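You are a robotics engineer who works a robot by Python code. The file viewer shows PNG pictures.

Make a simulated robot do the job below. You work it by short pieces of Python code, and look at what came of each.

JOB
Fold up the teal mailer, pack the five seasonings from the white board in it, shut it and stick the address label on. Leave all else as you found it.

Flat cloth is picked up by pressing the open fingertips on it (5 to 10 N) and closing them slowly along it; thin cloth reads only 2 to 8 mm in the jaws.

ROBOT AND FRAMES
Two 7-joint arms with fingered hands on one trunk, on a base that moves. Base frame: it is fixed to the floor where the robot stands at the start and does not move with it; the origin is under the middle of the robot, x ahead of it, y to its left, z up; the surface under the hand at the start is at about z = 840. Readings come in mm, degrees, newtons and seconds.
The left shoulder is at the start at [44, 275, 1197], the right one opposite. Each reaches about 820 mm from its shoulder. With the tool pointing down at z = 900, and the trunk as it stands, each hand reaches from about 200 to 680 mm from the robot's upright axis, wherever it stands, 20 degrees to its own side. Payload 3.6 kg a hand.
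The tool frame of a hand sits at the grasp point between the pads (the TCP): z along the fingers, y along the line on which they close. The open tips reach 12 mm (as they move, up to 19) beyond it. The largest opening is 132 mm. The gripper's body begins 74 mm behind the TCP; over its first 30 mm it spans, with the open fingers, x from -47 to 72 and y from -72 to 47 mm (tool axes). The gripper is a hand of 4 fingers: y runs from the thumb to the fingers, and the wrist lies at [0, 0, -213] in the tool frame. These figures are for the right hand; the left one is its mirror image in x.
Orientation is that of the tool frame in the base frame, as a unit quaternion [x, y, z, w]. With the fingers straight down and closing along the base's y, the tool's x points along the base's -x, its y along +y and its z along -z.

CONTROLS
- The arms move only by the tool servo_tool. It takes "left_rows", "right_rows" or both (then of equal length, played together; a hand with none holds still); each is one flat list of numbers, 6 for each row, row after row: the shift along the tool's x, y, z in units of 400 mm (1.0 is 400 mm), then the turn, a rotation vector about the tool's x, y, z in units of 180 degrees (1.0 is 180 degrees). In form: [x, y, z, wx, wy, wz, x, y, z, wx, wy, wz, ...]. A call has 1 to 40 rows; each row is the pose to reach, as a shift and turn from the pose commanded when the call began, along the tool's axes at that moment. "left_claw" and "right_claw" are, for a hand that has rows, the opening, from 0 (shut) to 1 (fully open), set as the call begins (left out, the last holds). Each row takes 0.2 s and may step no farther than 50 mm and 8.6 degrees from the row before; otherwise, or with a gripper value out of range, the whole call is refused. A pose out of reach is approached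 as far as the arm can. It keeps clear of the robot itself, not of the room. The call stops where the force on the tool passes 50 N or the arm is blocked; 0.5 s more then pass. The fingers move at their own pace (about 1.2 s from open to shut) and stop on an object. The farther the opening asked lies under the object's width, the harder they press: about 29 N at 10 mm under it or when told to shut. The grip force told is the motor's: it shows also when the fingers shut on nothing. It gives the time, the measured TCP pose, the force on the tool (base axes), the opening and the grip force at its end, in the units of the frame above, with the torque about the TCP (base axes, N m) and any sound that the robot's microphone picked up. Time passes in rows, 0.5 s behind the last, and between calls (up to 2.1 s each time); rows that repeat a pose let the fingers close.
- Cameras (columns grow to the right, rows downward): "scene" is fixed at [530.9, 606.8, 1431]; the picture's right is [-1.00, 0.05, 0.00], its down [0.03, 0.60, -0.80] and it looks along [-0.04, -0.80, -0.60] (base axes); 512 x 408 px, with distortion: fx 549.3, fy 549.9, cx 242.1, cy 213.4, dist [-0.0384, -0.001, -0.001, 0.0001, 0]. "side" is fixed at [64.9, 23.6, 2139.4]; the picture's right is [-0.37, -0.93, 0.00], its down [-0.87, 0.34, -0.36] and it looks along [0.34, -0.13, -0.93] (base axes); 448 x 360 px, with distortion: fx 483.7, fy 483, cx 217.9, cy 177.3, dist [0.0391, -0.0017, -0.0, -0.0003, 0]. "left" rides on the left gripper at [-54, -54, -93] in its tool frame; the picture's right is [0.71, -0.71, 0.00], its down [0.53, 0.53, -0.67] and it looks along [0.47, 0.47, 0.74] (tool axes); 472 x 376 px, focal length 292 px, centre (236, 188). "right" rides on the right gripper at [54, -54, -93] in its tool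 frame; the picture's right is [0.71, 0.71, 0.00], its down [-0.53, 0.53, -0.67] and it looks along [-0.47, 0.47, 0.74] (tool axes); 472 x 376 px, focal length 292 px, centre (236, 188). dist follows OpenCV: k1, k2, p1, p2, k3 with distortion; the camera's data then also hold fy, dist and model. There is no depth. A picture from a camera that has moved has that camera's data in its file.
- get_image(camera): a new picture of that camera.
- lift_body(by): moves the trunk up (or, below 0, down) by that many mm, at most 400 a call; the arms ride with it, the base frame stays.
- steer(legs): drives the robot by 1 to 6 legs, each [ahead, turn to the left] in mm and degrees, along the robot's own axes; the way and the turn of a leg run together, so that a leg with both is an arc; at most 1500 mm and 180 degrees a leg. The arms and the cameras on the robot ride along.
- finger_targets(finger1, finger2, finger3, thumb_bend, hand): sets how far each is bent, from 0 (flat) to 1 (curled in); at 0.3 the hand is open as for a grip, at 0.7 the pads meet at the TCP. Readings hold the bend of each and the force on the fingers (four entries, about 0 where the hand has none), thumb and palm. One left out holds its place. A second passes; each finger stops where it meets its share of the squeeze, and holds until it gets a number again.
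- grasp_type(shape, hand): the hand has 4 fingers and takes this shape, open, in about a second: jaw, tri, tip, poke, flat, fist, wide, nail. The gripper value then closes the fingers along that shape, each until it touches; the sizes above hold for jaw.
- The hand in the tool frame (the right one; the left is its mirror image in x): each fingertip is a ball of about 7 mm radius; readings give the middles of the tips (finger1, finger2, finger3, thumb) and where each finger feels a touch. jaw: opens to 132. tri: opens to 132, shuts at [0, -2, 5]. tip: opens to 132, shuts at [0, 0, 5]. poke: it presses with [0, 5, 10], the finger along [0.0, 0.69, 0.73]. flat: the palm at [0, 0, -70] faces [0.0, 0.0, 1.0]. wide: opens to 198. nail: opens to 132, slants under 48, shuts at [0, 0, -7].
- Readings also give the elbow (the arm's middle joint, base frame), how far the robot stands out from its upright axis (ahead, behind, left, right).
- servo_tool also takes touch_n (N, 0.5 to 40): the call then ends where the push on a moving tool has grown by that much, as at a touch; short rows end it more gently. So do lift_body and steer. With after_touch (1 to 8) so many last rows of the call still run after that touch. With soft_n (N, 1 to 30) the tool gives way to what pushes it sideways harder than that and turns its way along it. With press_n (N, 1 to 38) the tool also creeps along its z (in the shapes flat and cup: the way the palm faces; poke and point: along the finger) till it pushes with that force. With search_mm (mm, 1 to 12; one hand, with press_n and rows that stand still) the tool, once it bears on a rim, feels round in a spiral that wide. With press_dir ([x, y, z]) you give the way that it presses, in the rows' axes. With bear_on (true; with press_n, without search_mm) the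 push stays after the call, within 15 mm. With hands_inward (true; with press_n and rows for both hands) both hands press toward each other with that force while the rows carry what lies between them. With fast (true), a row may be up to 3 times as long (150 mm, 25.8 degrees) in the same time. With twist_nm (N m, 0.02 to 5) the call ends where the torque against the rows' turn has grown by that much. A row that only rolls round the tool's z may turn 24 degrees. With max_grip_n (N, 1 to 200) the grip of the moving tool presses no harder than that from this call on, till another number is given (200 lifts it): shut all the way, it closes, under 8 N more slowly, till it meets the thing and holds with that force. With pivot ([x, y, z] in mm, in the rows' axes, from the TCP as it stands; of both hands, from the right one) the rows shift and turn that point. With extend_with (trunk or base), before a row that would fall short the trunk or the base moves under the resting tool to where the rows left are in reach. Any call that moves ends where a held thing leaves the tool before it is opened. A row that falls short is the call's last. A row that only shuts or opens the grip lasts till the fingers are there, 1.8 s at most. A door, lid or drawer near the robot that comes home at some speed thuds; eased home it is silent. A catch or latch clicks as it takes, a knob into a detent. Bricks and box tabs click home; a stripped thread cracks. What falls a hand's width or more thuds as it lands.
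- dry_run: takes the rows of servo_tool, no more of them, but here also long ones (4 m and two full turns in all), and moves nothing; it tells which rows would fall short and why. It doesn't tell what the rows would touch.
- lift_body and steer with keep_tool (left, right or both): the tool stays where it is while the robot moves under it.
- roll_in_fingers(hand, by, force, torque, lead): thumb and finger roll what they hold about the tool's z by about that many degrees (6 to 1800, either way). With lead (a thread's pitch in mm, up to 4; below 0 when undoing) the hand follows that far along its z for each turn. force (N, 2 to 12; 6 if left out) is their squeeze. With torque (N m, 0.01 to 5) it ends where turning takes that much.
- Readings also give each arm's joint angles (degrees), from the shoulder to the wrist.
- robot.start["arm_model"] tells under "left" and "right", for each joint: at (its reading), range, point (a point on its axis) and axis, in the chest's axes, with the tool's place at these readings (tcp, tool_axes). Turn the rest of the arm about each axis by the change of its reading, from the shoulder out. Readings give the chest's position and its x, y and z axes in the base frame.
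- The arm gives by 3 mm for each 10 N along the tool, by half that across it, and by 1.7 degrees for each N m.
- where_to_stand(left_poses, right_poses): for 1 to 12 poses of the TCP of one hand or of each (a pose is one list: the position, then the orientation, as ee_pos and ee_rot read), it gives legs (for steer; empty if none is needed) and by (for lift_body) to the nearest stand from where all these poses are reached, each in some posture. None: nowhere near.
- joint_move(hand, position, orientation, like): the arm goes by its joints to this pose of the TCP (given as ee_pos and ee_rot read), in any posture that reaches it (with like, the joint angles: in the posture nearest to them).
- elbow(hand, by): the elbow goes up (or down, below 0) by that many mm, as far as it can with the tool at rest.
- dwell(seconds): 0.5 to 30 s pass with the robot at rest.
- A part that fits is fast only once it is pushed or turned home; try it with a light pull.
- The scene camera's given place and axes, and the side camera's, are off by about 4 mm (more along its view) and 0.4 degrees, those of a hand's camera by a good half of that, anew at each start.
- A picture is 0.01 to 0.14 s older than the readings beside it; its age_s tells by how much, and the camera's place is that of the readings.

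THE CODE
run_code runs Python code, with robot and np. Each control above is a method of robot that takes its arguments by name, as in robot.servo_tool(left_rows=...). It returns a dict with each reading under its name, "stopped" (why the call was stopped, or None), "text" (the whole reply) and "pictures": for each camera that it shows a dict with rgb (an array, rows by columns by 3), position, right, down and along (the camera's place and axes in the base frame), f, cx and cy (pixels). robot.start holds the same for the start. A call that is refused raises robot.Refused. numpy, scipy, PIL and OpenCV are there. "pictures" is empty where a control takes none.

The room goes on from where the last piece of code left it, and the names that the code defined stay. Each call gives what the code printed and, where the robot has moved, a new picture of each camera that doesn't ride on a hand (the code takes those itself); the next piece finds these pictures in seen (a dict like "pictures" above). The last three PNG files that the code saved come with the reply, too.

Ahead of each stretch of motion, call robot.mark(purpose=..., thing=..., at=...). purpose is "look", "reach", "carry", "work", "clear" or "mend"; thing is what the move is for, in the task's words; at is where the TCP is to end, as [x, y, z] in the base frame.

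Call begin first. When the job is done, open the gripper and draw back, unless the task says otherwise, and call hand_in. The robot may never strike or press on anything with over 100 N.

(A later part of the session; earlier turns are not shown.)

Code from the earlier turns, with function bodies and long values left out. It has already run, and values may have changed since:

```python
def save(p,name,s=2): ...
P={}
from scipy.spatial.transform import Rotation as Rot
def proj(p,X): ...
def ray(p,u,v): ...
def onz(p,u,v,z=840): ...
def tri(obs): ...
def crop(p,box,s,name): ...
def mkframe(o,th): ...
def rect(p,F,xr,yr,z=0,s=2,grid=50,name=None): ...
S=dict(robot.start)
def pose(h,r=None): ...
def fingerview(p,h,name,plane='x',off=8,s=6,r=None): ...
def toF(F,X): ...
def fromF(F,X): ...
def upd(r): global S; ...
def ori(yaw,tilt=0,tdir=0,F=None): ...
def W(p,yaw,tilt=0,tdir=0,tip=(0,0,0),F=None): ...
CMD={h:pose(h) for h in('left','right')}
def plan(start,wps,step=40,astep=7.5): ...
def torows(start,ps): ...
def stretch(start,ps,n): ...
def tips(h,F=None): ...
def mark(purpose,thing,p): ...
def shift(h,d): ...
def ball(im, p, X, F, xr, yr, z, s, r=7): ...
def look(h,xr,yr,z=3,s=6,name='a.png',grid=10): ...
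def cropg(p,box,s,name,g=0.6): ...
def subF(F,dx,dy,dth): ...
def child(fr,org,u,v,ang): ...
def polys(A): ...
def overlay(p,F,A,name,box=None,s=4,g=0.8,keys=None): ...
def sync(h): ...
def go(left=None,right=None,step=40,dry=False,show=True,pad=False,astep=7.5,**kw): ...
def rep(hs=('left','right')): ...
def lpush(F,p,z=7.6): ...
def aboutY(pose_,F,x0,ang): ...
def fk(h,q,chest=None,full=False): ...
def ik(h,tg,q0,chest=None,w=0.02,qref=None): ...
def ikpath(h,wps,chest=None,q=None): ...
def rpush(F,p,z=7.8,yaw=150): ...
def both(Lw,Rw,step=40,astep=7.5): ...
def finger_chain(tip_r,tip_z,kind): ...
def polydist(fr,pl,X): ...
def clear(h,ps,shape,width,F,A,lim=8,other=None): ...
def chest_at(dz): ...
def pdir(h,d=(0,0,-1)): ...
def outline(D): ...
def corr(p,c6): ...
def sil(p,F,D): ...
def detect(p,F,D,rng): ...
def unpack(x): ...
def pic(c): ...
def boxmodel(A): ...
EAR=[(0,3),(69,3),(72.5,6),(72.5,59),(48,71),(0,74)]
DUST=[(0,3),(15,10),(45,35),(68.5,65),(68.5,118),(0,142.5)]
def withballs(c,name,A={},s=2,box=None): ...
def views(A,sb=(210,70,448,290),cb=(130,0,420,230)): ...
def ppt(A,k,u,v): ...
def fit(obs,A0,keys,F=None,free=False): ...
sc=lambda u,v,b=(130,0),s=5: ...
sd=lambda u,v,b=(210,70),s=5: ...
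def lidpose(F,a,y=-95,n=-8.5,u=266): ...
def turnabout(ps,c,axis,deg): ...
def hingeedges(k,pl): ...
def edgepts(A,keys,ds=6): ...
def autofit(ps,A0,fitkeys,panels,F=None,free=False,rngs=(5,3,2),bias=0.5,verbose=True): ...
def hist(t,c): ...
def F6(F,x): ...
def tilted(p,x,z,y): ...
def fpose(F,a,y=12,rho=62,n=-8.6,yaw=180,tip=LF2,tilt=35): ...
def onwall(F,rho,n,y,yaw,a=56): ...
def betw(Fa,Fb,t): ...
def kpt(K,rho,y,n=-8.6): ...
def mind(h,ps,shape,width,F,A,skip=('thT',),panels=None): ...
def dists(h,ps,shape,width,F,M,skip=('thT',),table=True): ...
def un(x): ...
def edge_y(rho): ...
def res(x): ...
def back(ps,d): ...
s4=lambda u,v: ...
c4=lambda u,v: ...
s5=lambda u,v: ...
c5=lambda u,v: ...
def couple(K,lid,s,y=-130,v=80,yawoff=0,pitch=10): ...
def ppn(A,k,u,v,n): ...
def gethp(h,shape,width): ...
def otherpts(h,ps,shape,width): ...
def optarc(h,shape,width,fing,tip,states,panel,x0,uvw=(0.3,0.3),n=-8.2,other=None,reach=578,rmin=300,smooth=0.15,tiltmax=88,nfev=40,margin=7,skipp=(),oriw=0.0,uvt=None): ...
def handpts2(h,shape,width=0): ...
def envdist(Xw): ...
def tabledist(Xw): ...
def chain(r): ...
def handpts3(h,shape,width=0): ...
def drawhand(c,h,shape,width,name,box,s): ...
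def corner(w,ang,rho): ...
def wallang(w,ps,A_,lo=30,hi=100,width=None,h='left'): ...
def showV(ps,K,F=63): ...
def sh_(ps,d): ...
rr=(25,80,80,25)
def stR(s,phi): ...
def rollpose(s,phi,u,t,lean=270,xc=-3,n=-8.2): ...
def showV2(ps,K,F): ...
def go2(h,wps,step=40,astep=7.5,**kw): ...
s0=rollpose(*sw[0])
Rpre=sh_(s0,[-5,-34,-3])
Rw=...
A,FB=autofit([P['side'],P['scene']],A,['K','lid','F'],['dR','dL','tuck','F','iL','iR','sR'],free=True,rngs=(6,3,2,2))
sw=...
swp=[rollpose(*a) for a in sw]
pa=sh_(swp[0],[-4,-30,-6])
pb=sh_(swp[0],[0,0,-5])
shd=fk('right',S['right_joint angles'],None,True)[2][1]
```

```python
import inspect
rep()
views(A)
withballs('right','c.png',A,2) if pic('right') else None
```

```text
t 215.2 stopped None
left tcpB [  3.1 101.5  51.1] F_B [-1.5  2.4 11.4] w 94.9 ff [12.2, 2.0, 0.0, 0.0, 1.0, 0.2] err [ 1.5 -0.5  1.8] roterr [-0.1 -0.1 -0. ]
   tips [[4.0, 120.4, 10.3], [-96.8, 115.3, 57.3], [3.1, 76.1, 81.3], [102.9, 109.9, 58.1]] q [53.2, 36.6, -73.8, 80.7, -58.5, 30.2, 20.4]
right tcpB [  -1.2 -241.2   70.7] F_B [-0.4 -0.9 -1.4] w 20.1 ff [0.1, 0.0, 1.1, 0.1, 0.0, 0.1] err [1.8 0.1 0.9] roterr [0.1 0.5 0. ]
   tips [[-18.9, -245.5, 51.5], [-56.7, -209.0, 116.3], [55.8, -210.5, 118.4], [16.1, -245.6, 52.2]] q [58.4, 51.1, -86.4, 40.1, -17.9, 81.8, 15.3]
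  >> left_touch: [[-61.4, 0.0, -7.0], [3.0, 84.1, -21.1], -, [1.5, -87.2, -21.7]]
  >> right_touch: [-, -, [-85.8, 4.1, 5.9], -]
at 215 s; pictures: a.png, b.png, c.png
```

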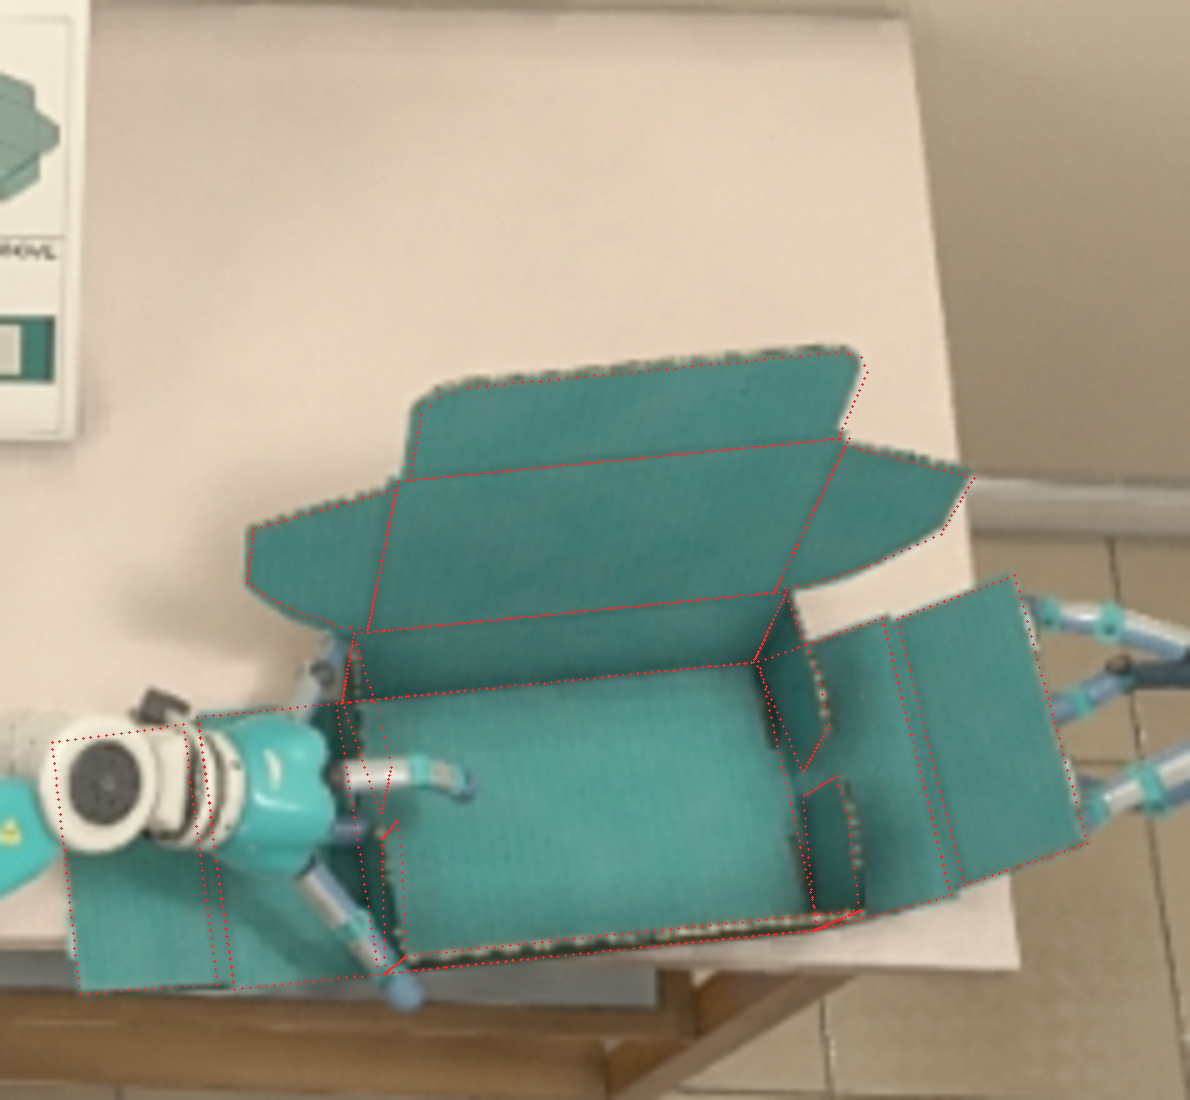

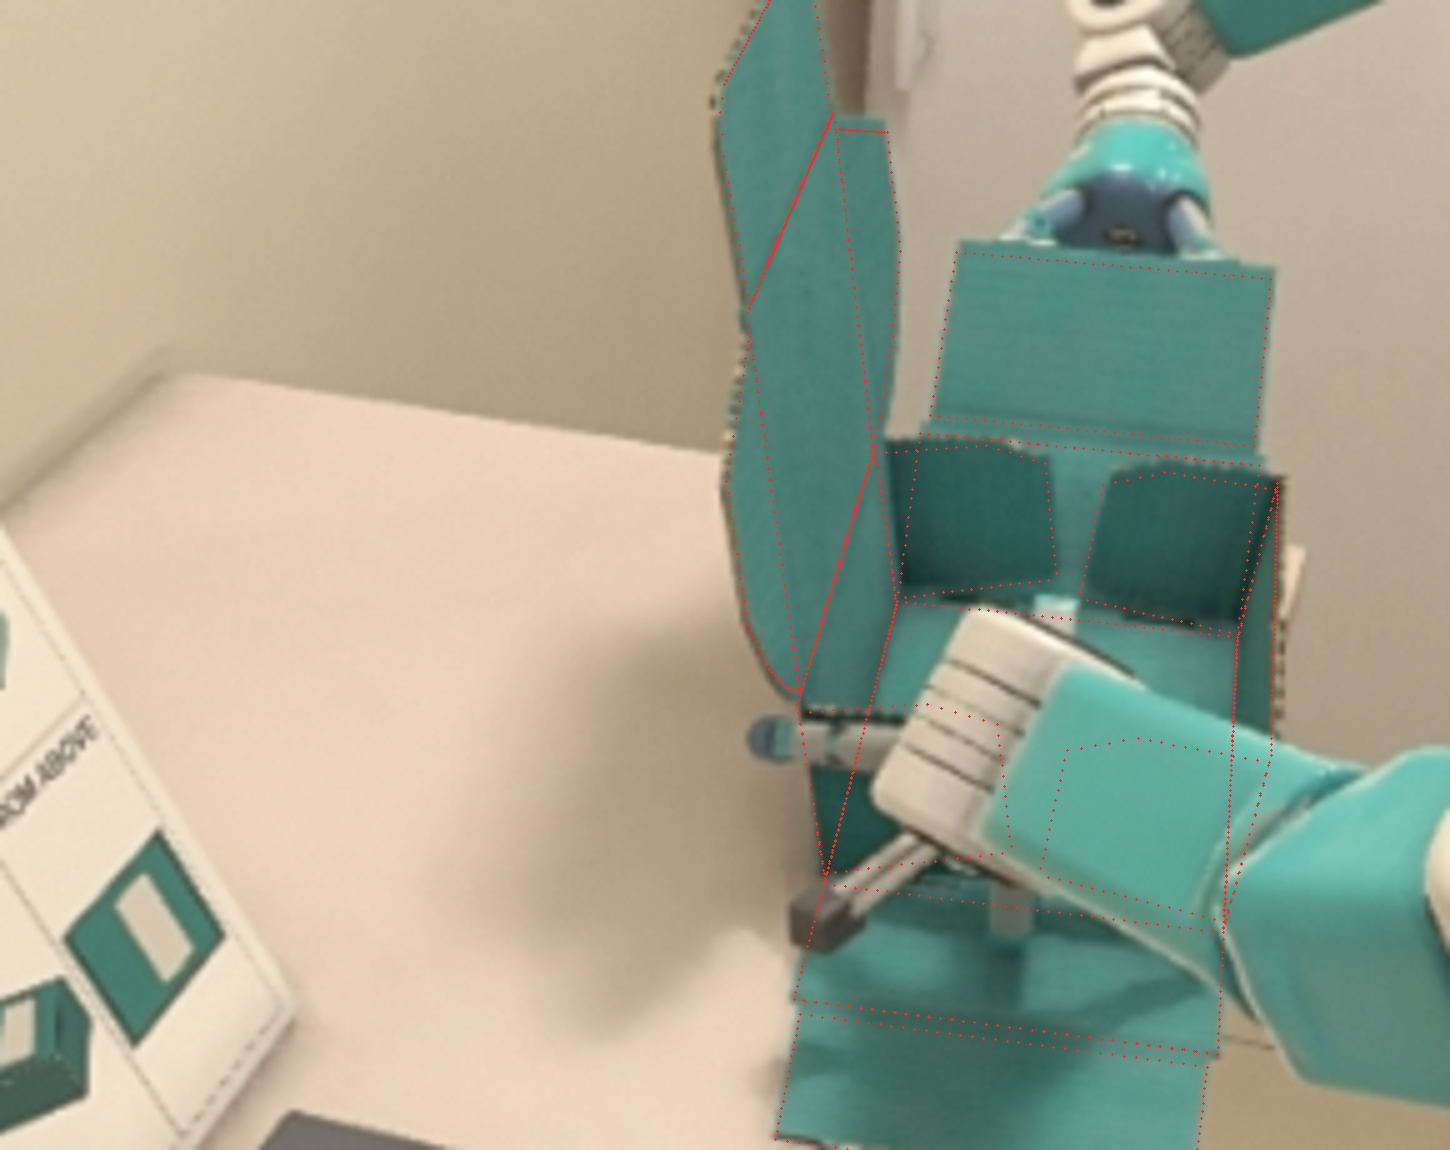

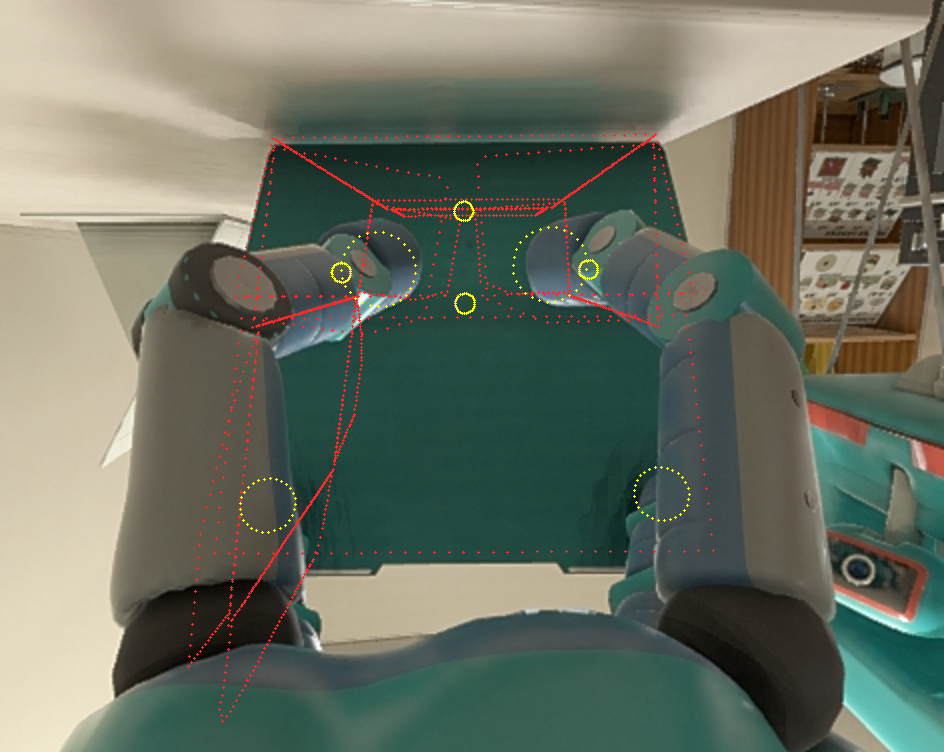

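```python
mark('work','mailer right side wall',swp[7][0])
go2('right',swp[5:8],step=15)
rep(['left'])
A=stR(90,4)
views(A)
pic('right'); withballs('right','c.png',A,2)
```

```text
t 217.9 stopped None
right tcpB [  -0.5 -161.2  106.2] F_B [ 0.4 -1.1  0.4] w 20.1 ff [0.0, 0.0, 0.6, 0.0, 0.0, 0.0] err [ 2.5 -0.7 -0.7] roterr [ 0.3  0.2 -0.4]
   tips [[-18.1, -168.2, 87.8], [-62.4, -123.2, 155.3], [56.6, -124.0, 149.0], [16.9, -168.4, 88.6]] q [68.8, 59.8, -92.8, 72.3, -24.4, 57.7, 31.8]
  >> right_touch: [-, -, [-86.9, 4.6, 5.8], -]
t 217.9 stopped None
left tcpB [  3.4 101.5  51.3] F_B [-0.9  1.7 12.6] w 92.5 ff [13.3, 1.1, 0.1, 0.0, 0.9, 0.1] err [ 1.7 -0.5  2. ] roterr [ 0.  -0.2  0.3]
   tips [[4.3, 119.5, 9.7], [-96.7, 114.6, 57.4], [3.5, 76.0, 81.5], [99.9, 109.4, 57.0]] q [53.3, 36.6, -73.9, 80.7, -58.6, 30.1, 20.6]
  >> left_touch: [[-60.6, -0.1, -7.7], [2.2, 82.2, -20.4], -, [2.5, -87.0, -21.0]]
at 218 s; pictures: scene, side, a.png, b.png, c.png
```

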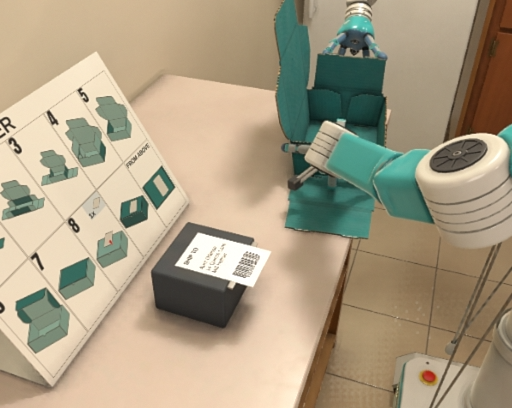

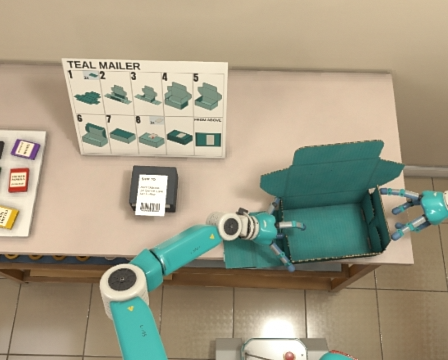

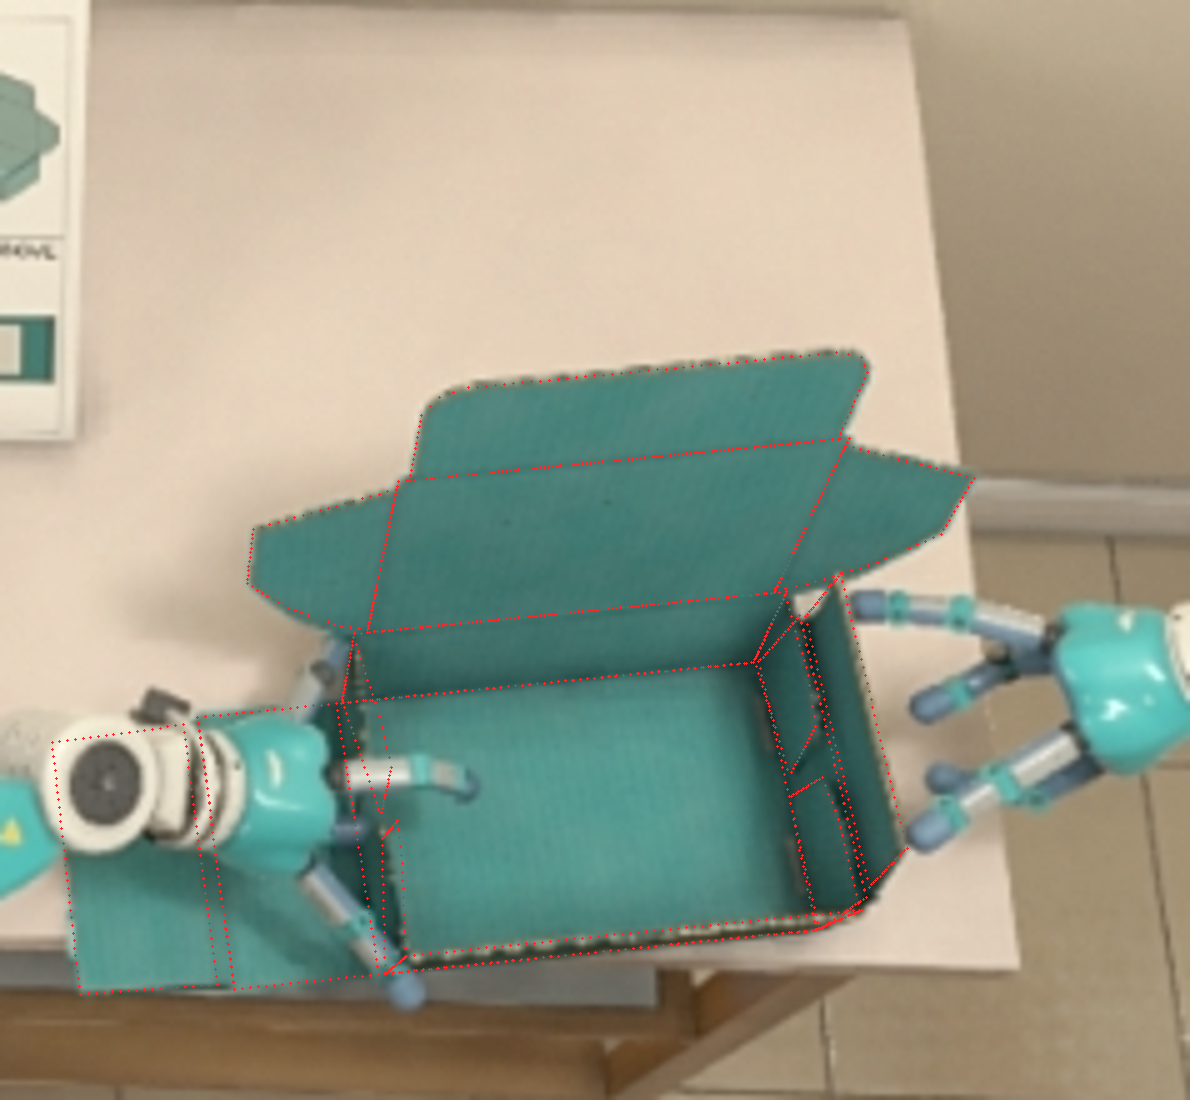

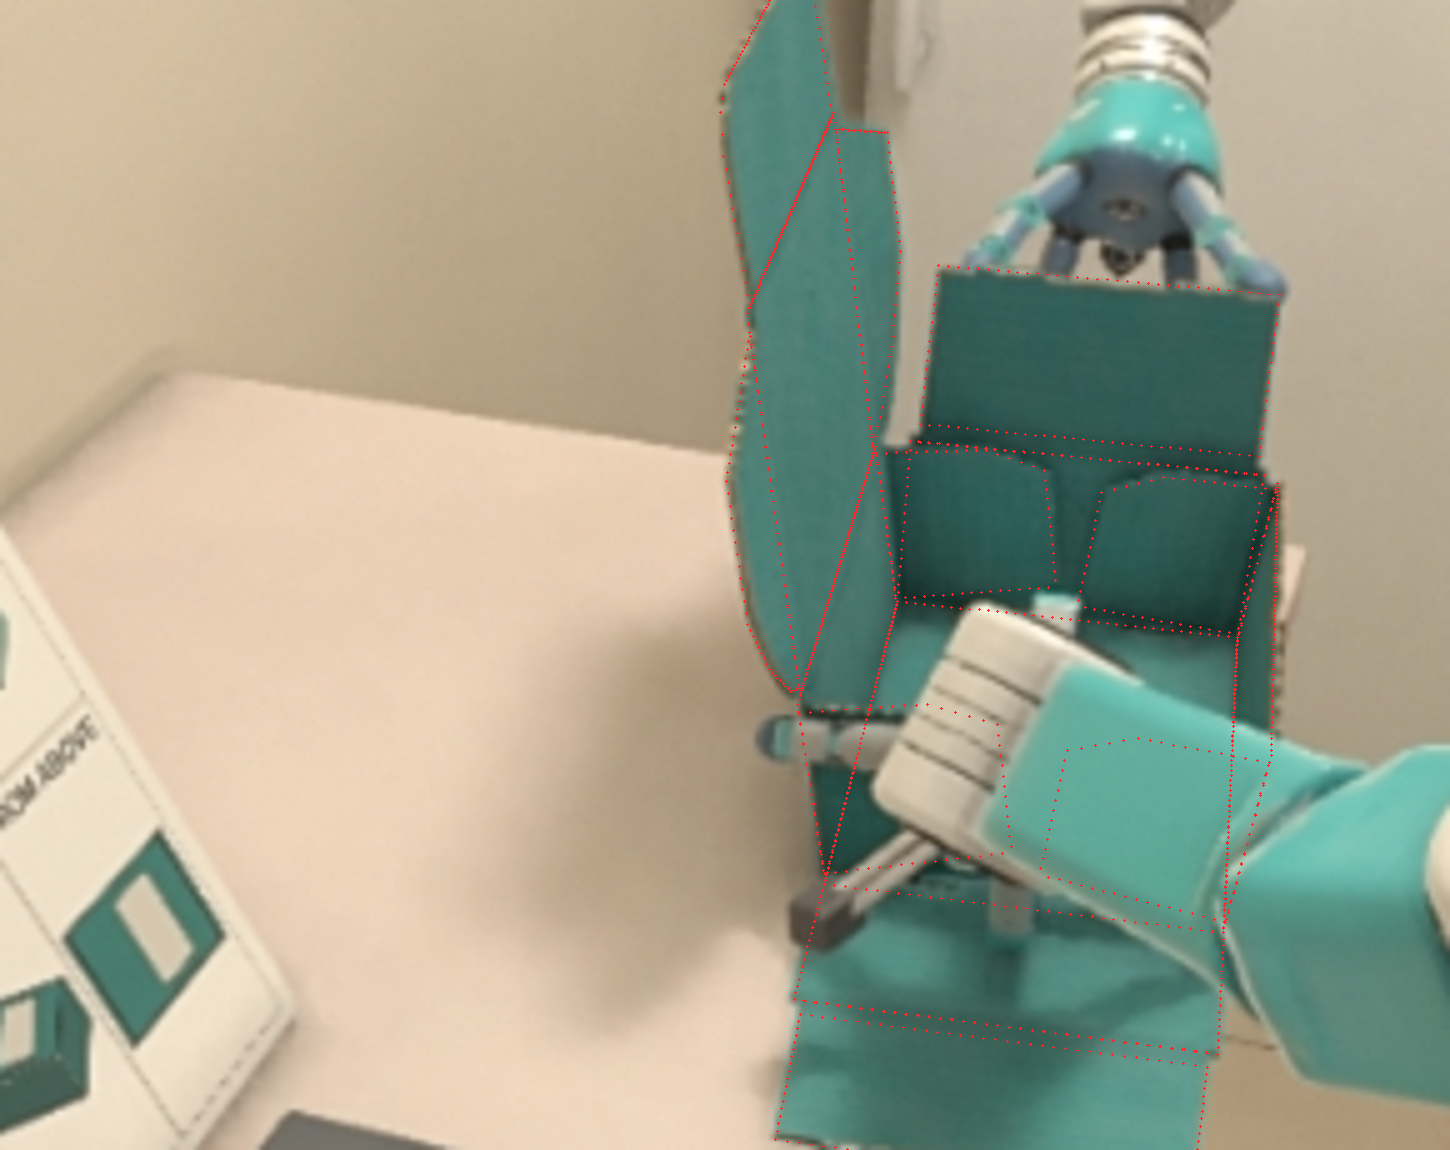

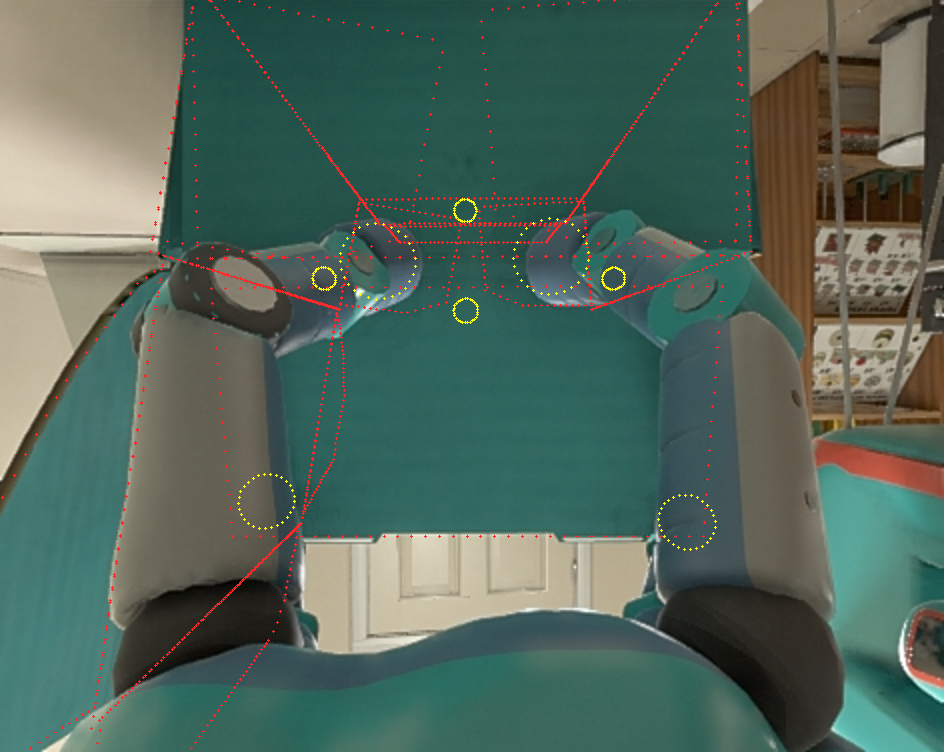

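```python
print(S['text'])
print(np.array(S['right_fingertips']))
for w,ps in zip(sw[7:],swp[7:]):
    print(w, toF(FB,ps[0]).round(0), clear('right',ps,'cust',rr,FB,stR(w[0],w[1]),lim=8))
print(EAR, DUST)
```

```text
time: 217.9
left_ee_pos: [304.0, -280.4, 891.3]
left_ee_rot: [-0.524, 0.701, -0.291, -0.386]
left_contact_force: [-0.4, 1.9, 12.6]
left_still pressing with: 12
left_wrist_torque: [0.43, -0.04, 0.01]
left_grip_width: 92.5
left_gripper_force: 8.2
left_shape: fingers
left_bend: [0.46, 0.0, 0.5, 0.0]
left_finger forces: [13.3, 1.1, 0.1, 0.0, 0.9, 0.1]
left_fingertips: [[-44.8, -0.5, 6.9], [-0.8, 100.2, -13.3], [39.1, -0.6, 5.5], [-0.4, -96.4, -10.8]]
left_touch: [[-60.6, -0.1, -7.7], [2.2, 82.2, -20.4], -, [2.5, -87.0, -21.0]]
left_joint angles: [53.3, 36.6, -73.9, 80.7, -58.6, 30.1, 20.6]
left_elbow: [271.0, 150.2, 1104.8]
right_ee_pos: [230.2, -532.5, 946.2]
right_ee_rot: [-0.227, 0.876, 0.367, 0.214]
right_contact_force: [0.1, -1.2, 0.4]
right_wrist_torque: [0.01, -0.02, -0.03]
right_grip_width: 20.1
right_gripper_force: 0.4
right_shape: fingers
right_bend: [0.59, 0.13, 0.23, 0.59]
right_finger forces: [0.0, 0.0, 0.6, 0.0, 0.0, 0.0]
right_fingertips: [[25.7, -0.9, 6.3], [0.5, 87.7, -2.3], [-80.4, 0.3, 1.5], [0.4, -25.1, 5.7]]
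right_touch: [-, -, [-86.9, 4.6, 5.8], -]
right_joint angles: [68.8, 59.8, -92.8, 72.3, -24.4, 57.7, 31.8]
right_elbow: [-67.1, -676.2, 1225.7]
right joints allow a turn about the tool's z of: [170.0, -220.0]
trunk travel left (down, up): [-521.0, 155.0]
robot x, y, heading: [-142.6, -123.7, -21.4]
stands out: [578.0, 260.0, 472.0, 559.0]
chest position: [-143.2, -122.8, 1243.0]
chest axes: [[0.9313, -0.3641, -0.007], [0.3642, 0.9313, 0.0], [0.0065, -0.0025, 1.0]]
[[ 25.7  -0.9   6.3]
 [  0.5  87.7  -2.3]
 [-80.4   0.3   1.5]
 [  0.4 -25.1   5.7]]
(90, 4, 61, 50, 270) [  -3. -161.  107.] iR/f2T:0 iR/f3T:0
(90, 25, 59, 44, 270) [  -3. -142.  106.] iR/f2T:0 iR/f3T:0
(90, 50, 56, 34, 270) [  -3. -126.   99.] iR/f2T:0 iR/f3T:0
(90, 75, 53, 22, 270) [  -3. -118.   88.] iR/f2T:0 iR/f3T:0 rR/f1T:5 rR/thT:5 sR/f1T:5 sR/thT:5 iR/f2c:8
(90, 95, 52, 12, 270) [  -3. -117.   78.] iR/f2T:0 iR/f3T:0 sR/f1T:5 sR/thT:5 iR/f2c:7 iR/f3c:7 eFR/f1T:8
(90, 112, 55, 5, 270) [  -3. -115.   67.] iR/f2T:0 iR/f3T:0 sR/f1T:4 sR/thT:4 iR/f2c:6 iR/f3c:6 eFR/f1T:7
(90, 126, 61, 1, 270) [  -3. -115.   54.] iR/f2T:0 iR/f3T:0 iR/f2c:4 iR/f3c:4 sR/f1T:4 sR/thT:4 eFR/f1T:7
(90, 138, 67, 0, 270) [  -3. -118.   39.] iR/f2T:0 iR/f3T:0 iR/f2c:3 iR/f3c:3 iR/f2b:5 iR/f3b:5 sR/f1T:7
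[(0, 3), (69, 3), (72.5, 6), (72.5, 59), (48, 71), (0, 74)] [(0, 3), (15, 10), (45, 35), (68.5, 65), (68.5, 118), (0, 142.5)]
at 218 s; pictures: none, as the robot has not moved
```

```python
mark('work','mailer right inner wall',swp[10][0])
r=upd(robot.finger_targets(hand='right',finger2=0.235)); print(S['right_bend'],S['right_finger forces'])
go2('right',swp[8:11],step=15)
print(S['right_bend'])
rep(['left'])
A=stR(90,75)
views(A)
pic('right'); withballs('right','c.png',A,2)
```

```text
[0.59, 0.23, 0.24, 0.59] [0.0, 0.8, 0.1, 0.1, 0.0, 0.0]
t 220.8 stopped None
right tcpB [  -0.7 -117.6   88.4] F_B [-0.2  0.7  3.1] w 20.0 ff [0.1, 1.0, 1.1, 0.0, 0.0, 0.0] err [2.3 0.9 0.7] roterr [0.3 0.2 0. ]
   tips [[-18.3, -132.6, 75.5], [-58.0, -64.3, 108.7], [56.7, -64.0, 109.1], [16.7, -132.1, 76.2]] q [90.3, 51.2, -114.7, 85.7, -47.8, 41.5, 64.9]
  >> right_touch: [-, [-0.3, 79.7, 7.5], [-81.5, -0.6, 7.1], -]
[0.59, 0.22, 0.22, 0.59]
t 220.8 stopped None
left tcpB [  3.3 101.3  51.4] F_B [-0.6  2.8 12. ] w 91.6 ff [12.9, 1.0, 0.0, 0.1, 0.4, 0.1] err [ 1.6 -0.7  2.1] roterr [-0.  -0.2 -0. ]
   tips [[3.9, 120.4, 9.3], [-96.7, 115.0, 57.5], [3.3, 75.9, 81.6], [98.4, 108.3, 57.6]] q [53.2, 36.6, -73.8, 80.7, -58.6, 30.1, 20.5]
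  >> left_touch: [[-61.2, -1.1, -7.4], [3.4, 83.1, -20.5], -, [1.6, -86.2, -20.7]]
at 221 s; pictures: scene, side, a.png, b.png, c.png
```

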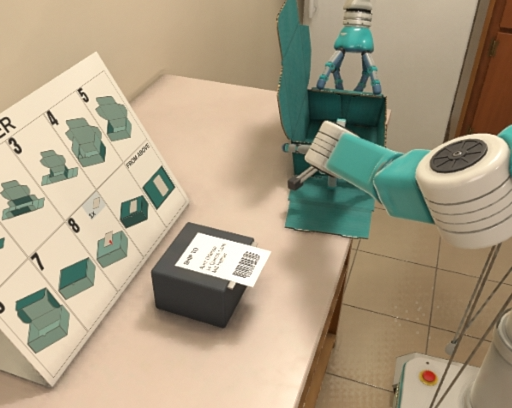

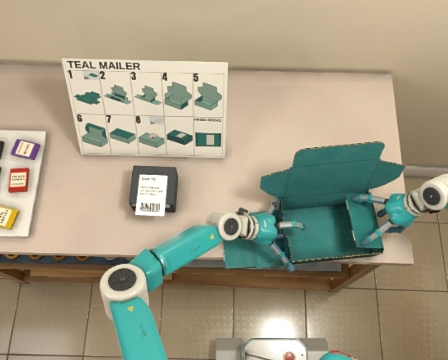

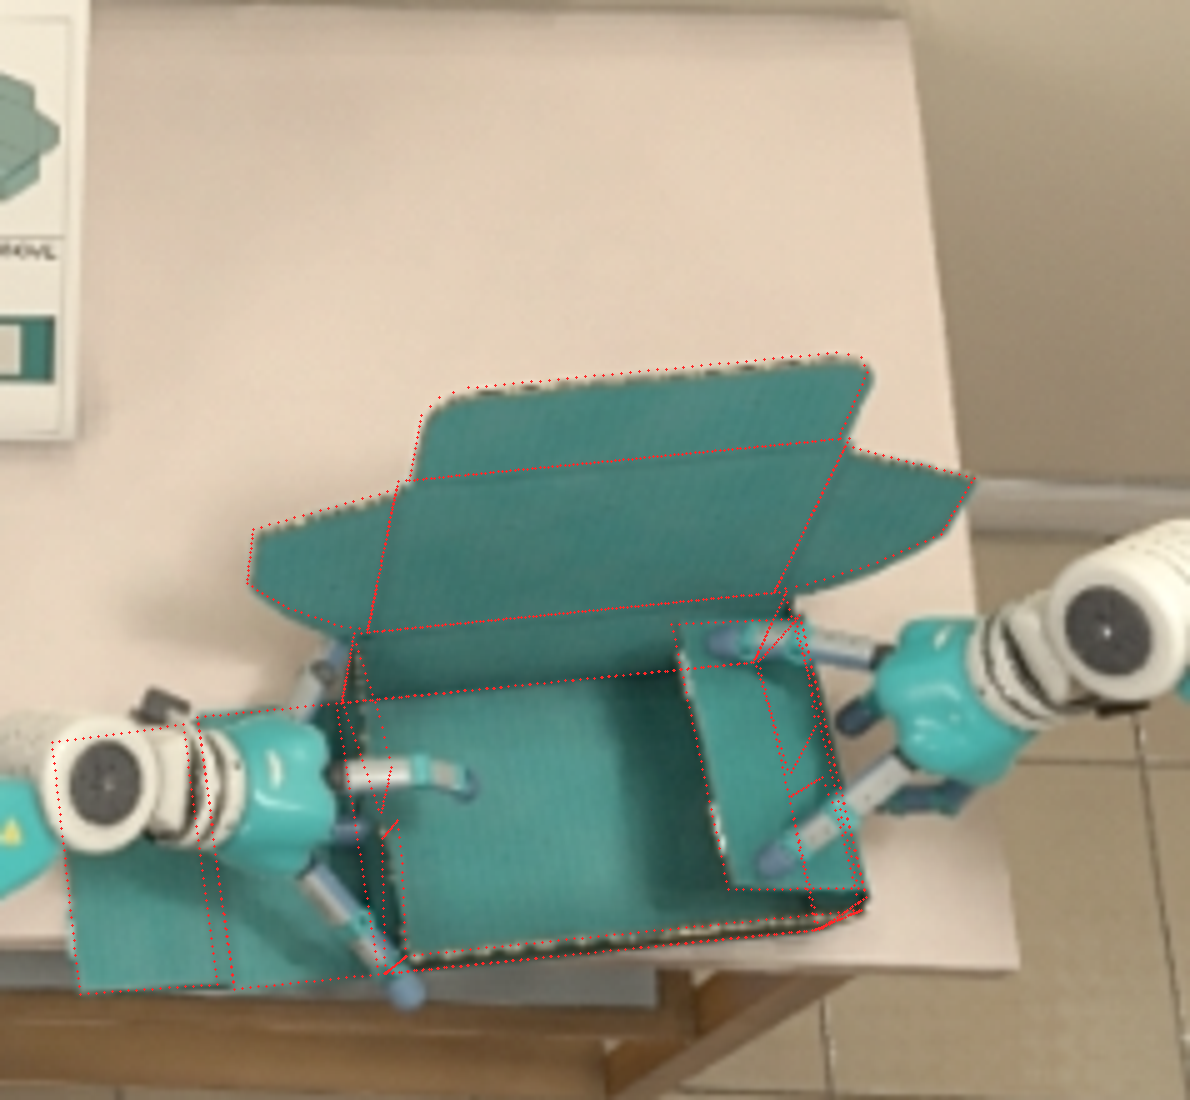

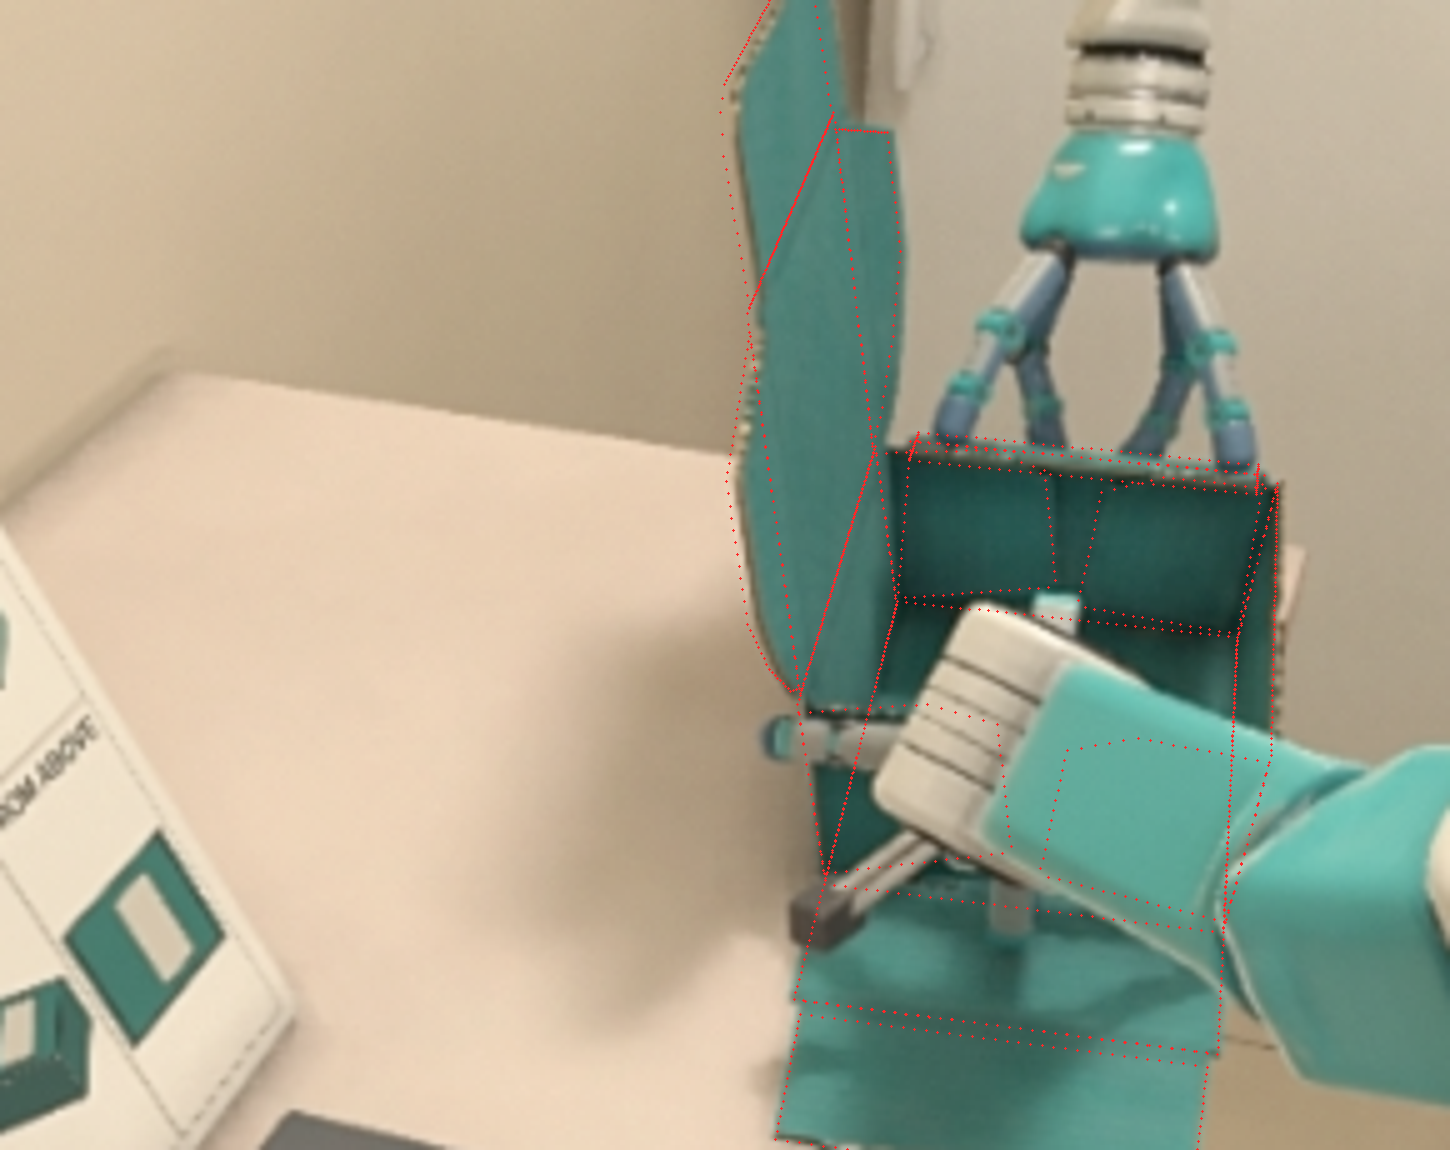

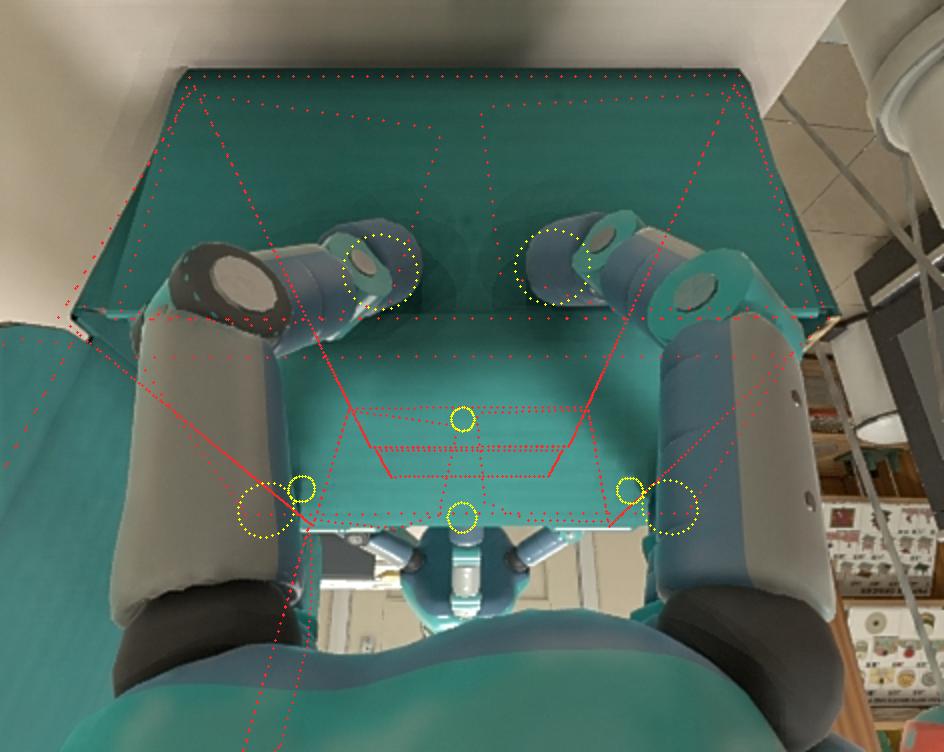

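```python
mark('work','mailer right inner wall',swp[-1][0])
go2('right',swp[11:],step=12)
print(S['right_bend'])
rep(['left'])
A=stR(90,138)
views(A)
pic('right'); withballs('right','c.png',A,2)
```

```text
t 222.7 stopped None
right tcpB [  -1.4 -116.4   41.8] F_B [-0.1  0.9  2.1] w 20.1 ff [0.0, 0.1, 1.8, 0.1, 0.0, 0.1] err [1.6 1.3 2.5] roterr [ 0.4  0.1 -0.1]
   tips [[-19.0, -135.2, 35.4], [-59.3, -58.3, 42.5], [55.1, -60.1, 41.0], [16.0, -134.4, 36.0]] q [97.0, 34.3, -128.7, 82.7, -63.1, 40.5, 89.0]
  >> right_touch: [-, -, [-77.7, -2.4, 5.0], -]
[0.59, 0.21, 0.23, 0.59]
t 222.7 stopped None
left tcpB [  3.2 101.1  51.6] F_B [-1.   2.1 12.8] w 94.1 ff [13.2, 1.2, 0.1, 0.0, 0.1, 0.0] err [ 1.6 -0.9  2.3] roterr [-0.2 -0.2 -0.1]
   tips [[4.1, 121.9, 9.3], [-95.1, 113.7, 58.0], [3.2, 75.8, 81.9], [99.5, 109.5, 58.7]] q [52.9, 36.3, -73.6, 80.3, -58.5, 30.2, 20.0]
  >> left_touch: [[-61.6, -0.9, -6.8], [3.7, 83.4, -20.4], -, -]
at 223 s; pictures: scene, side, a.png, b.png, c.png
```

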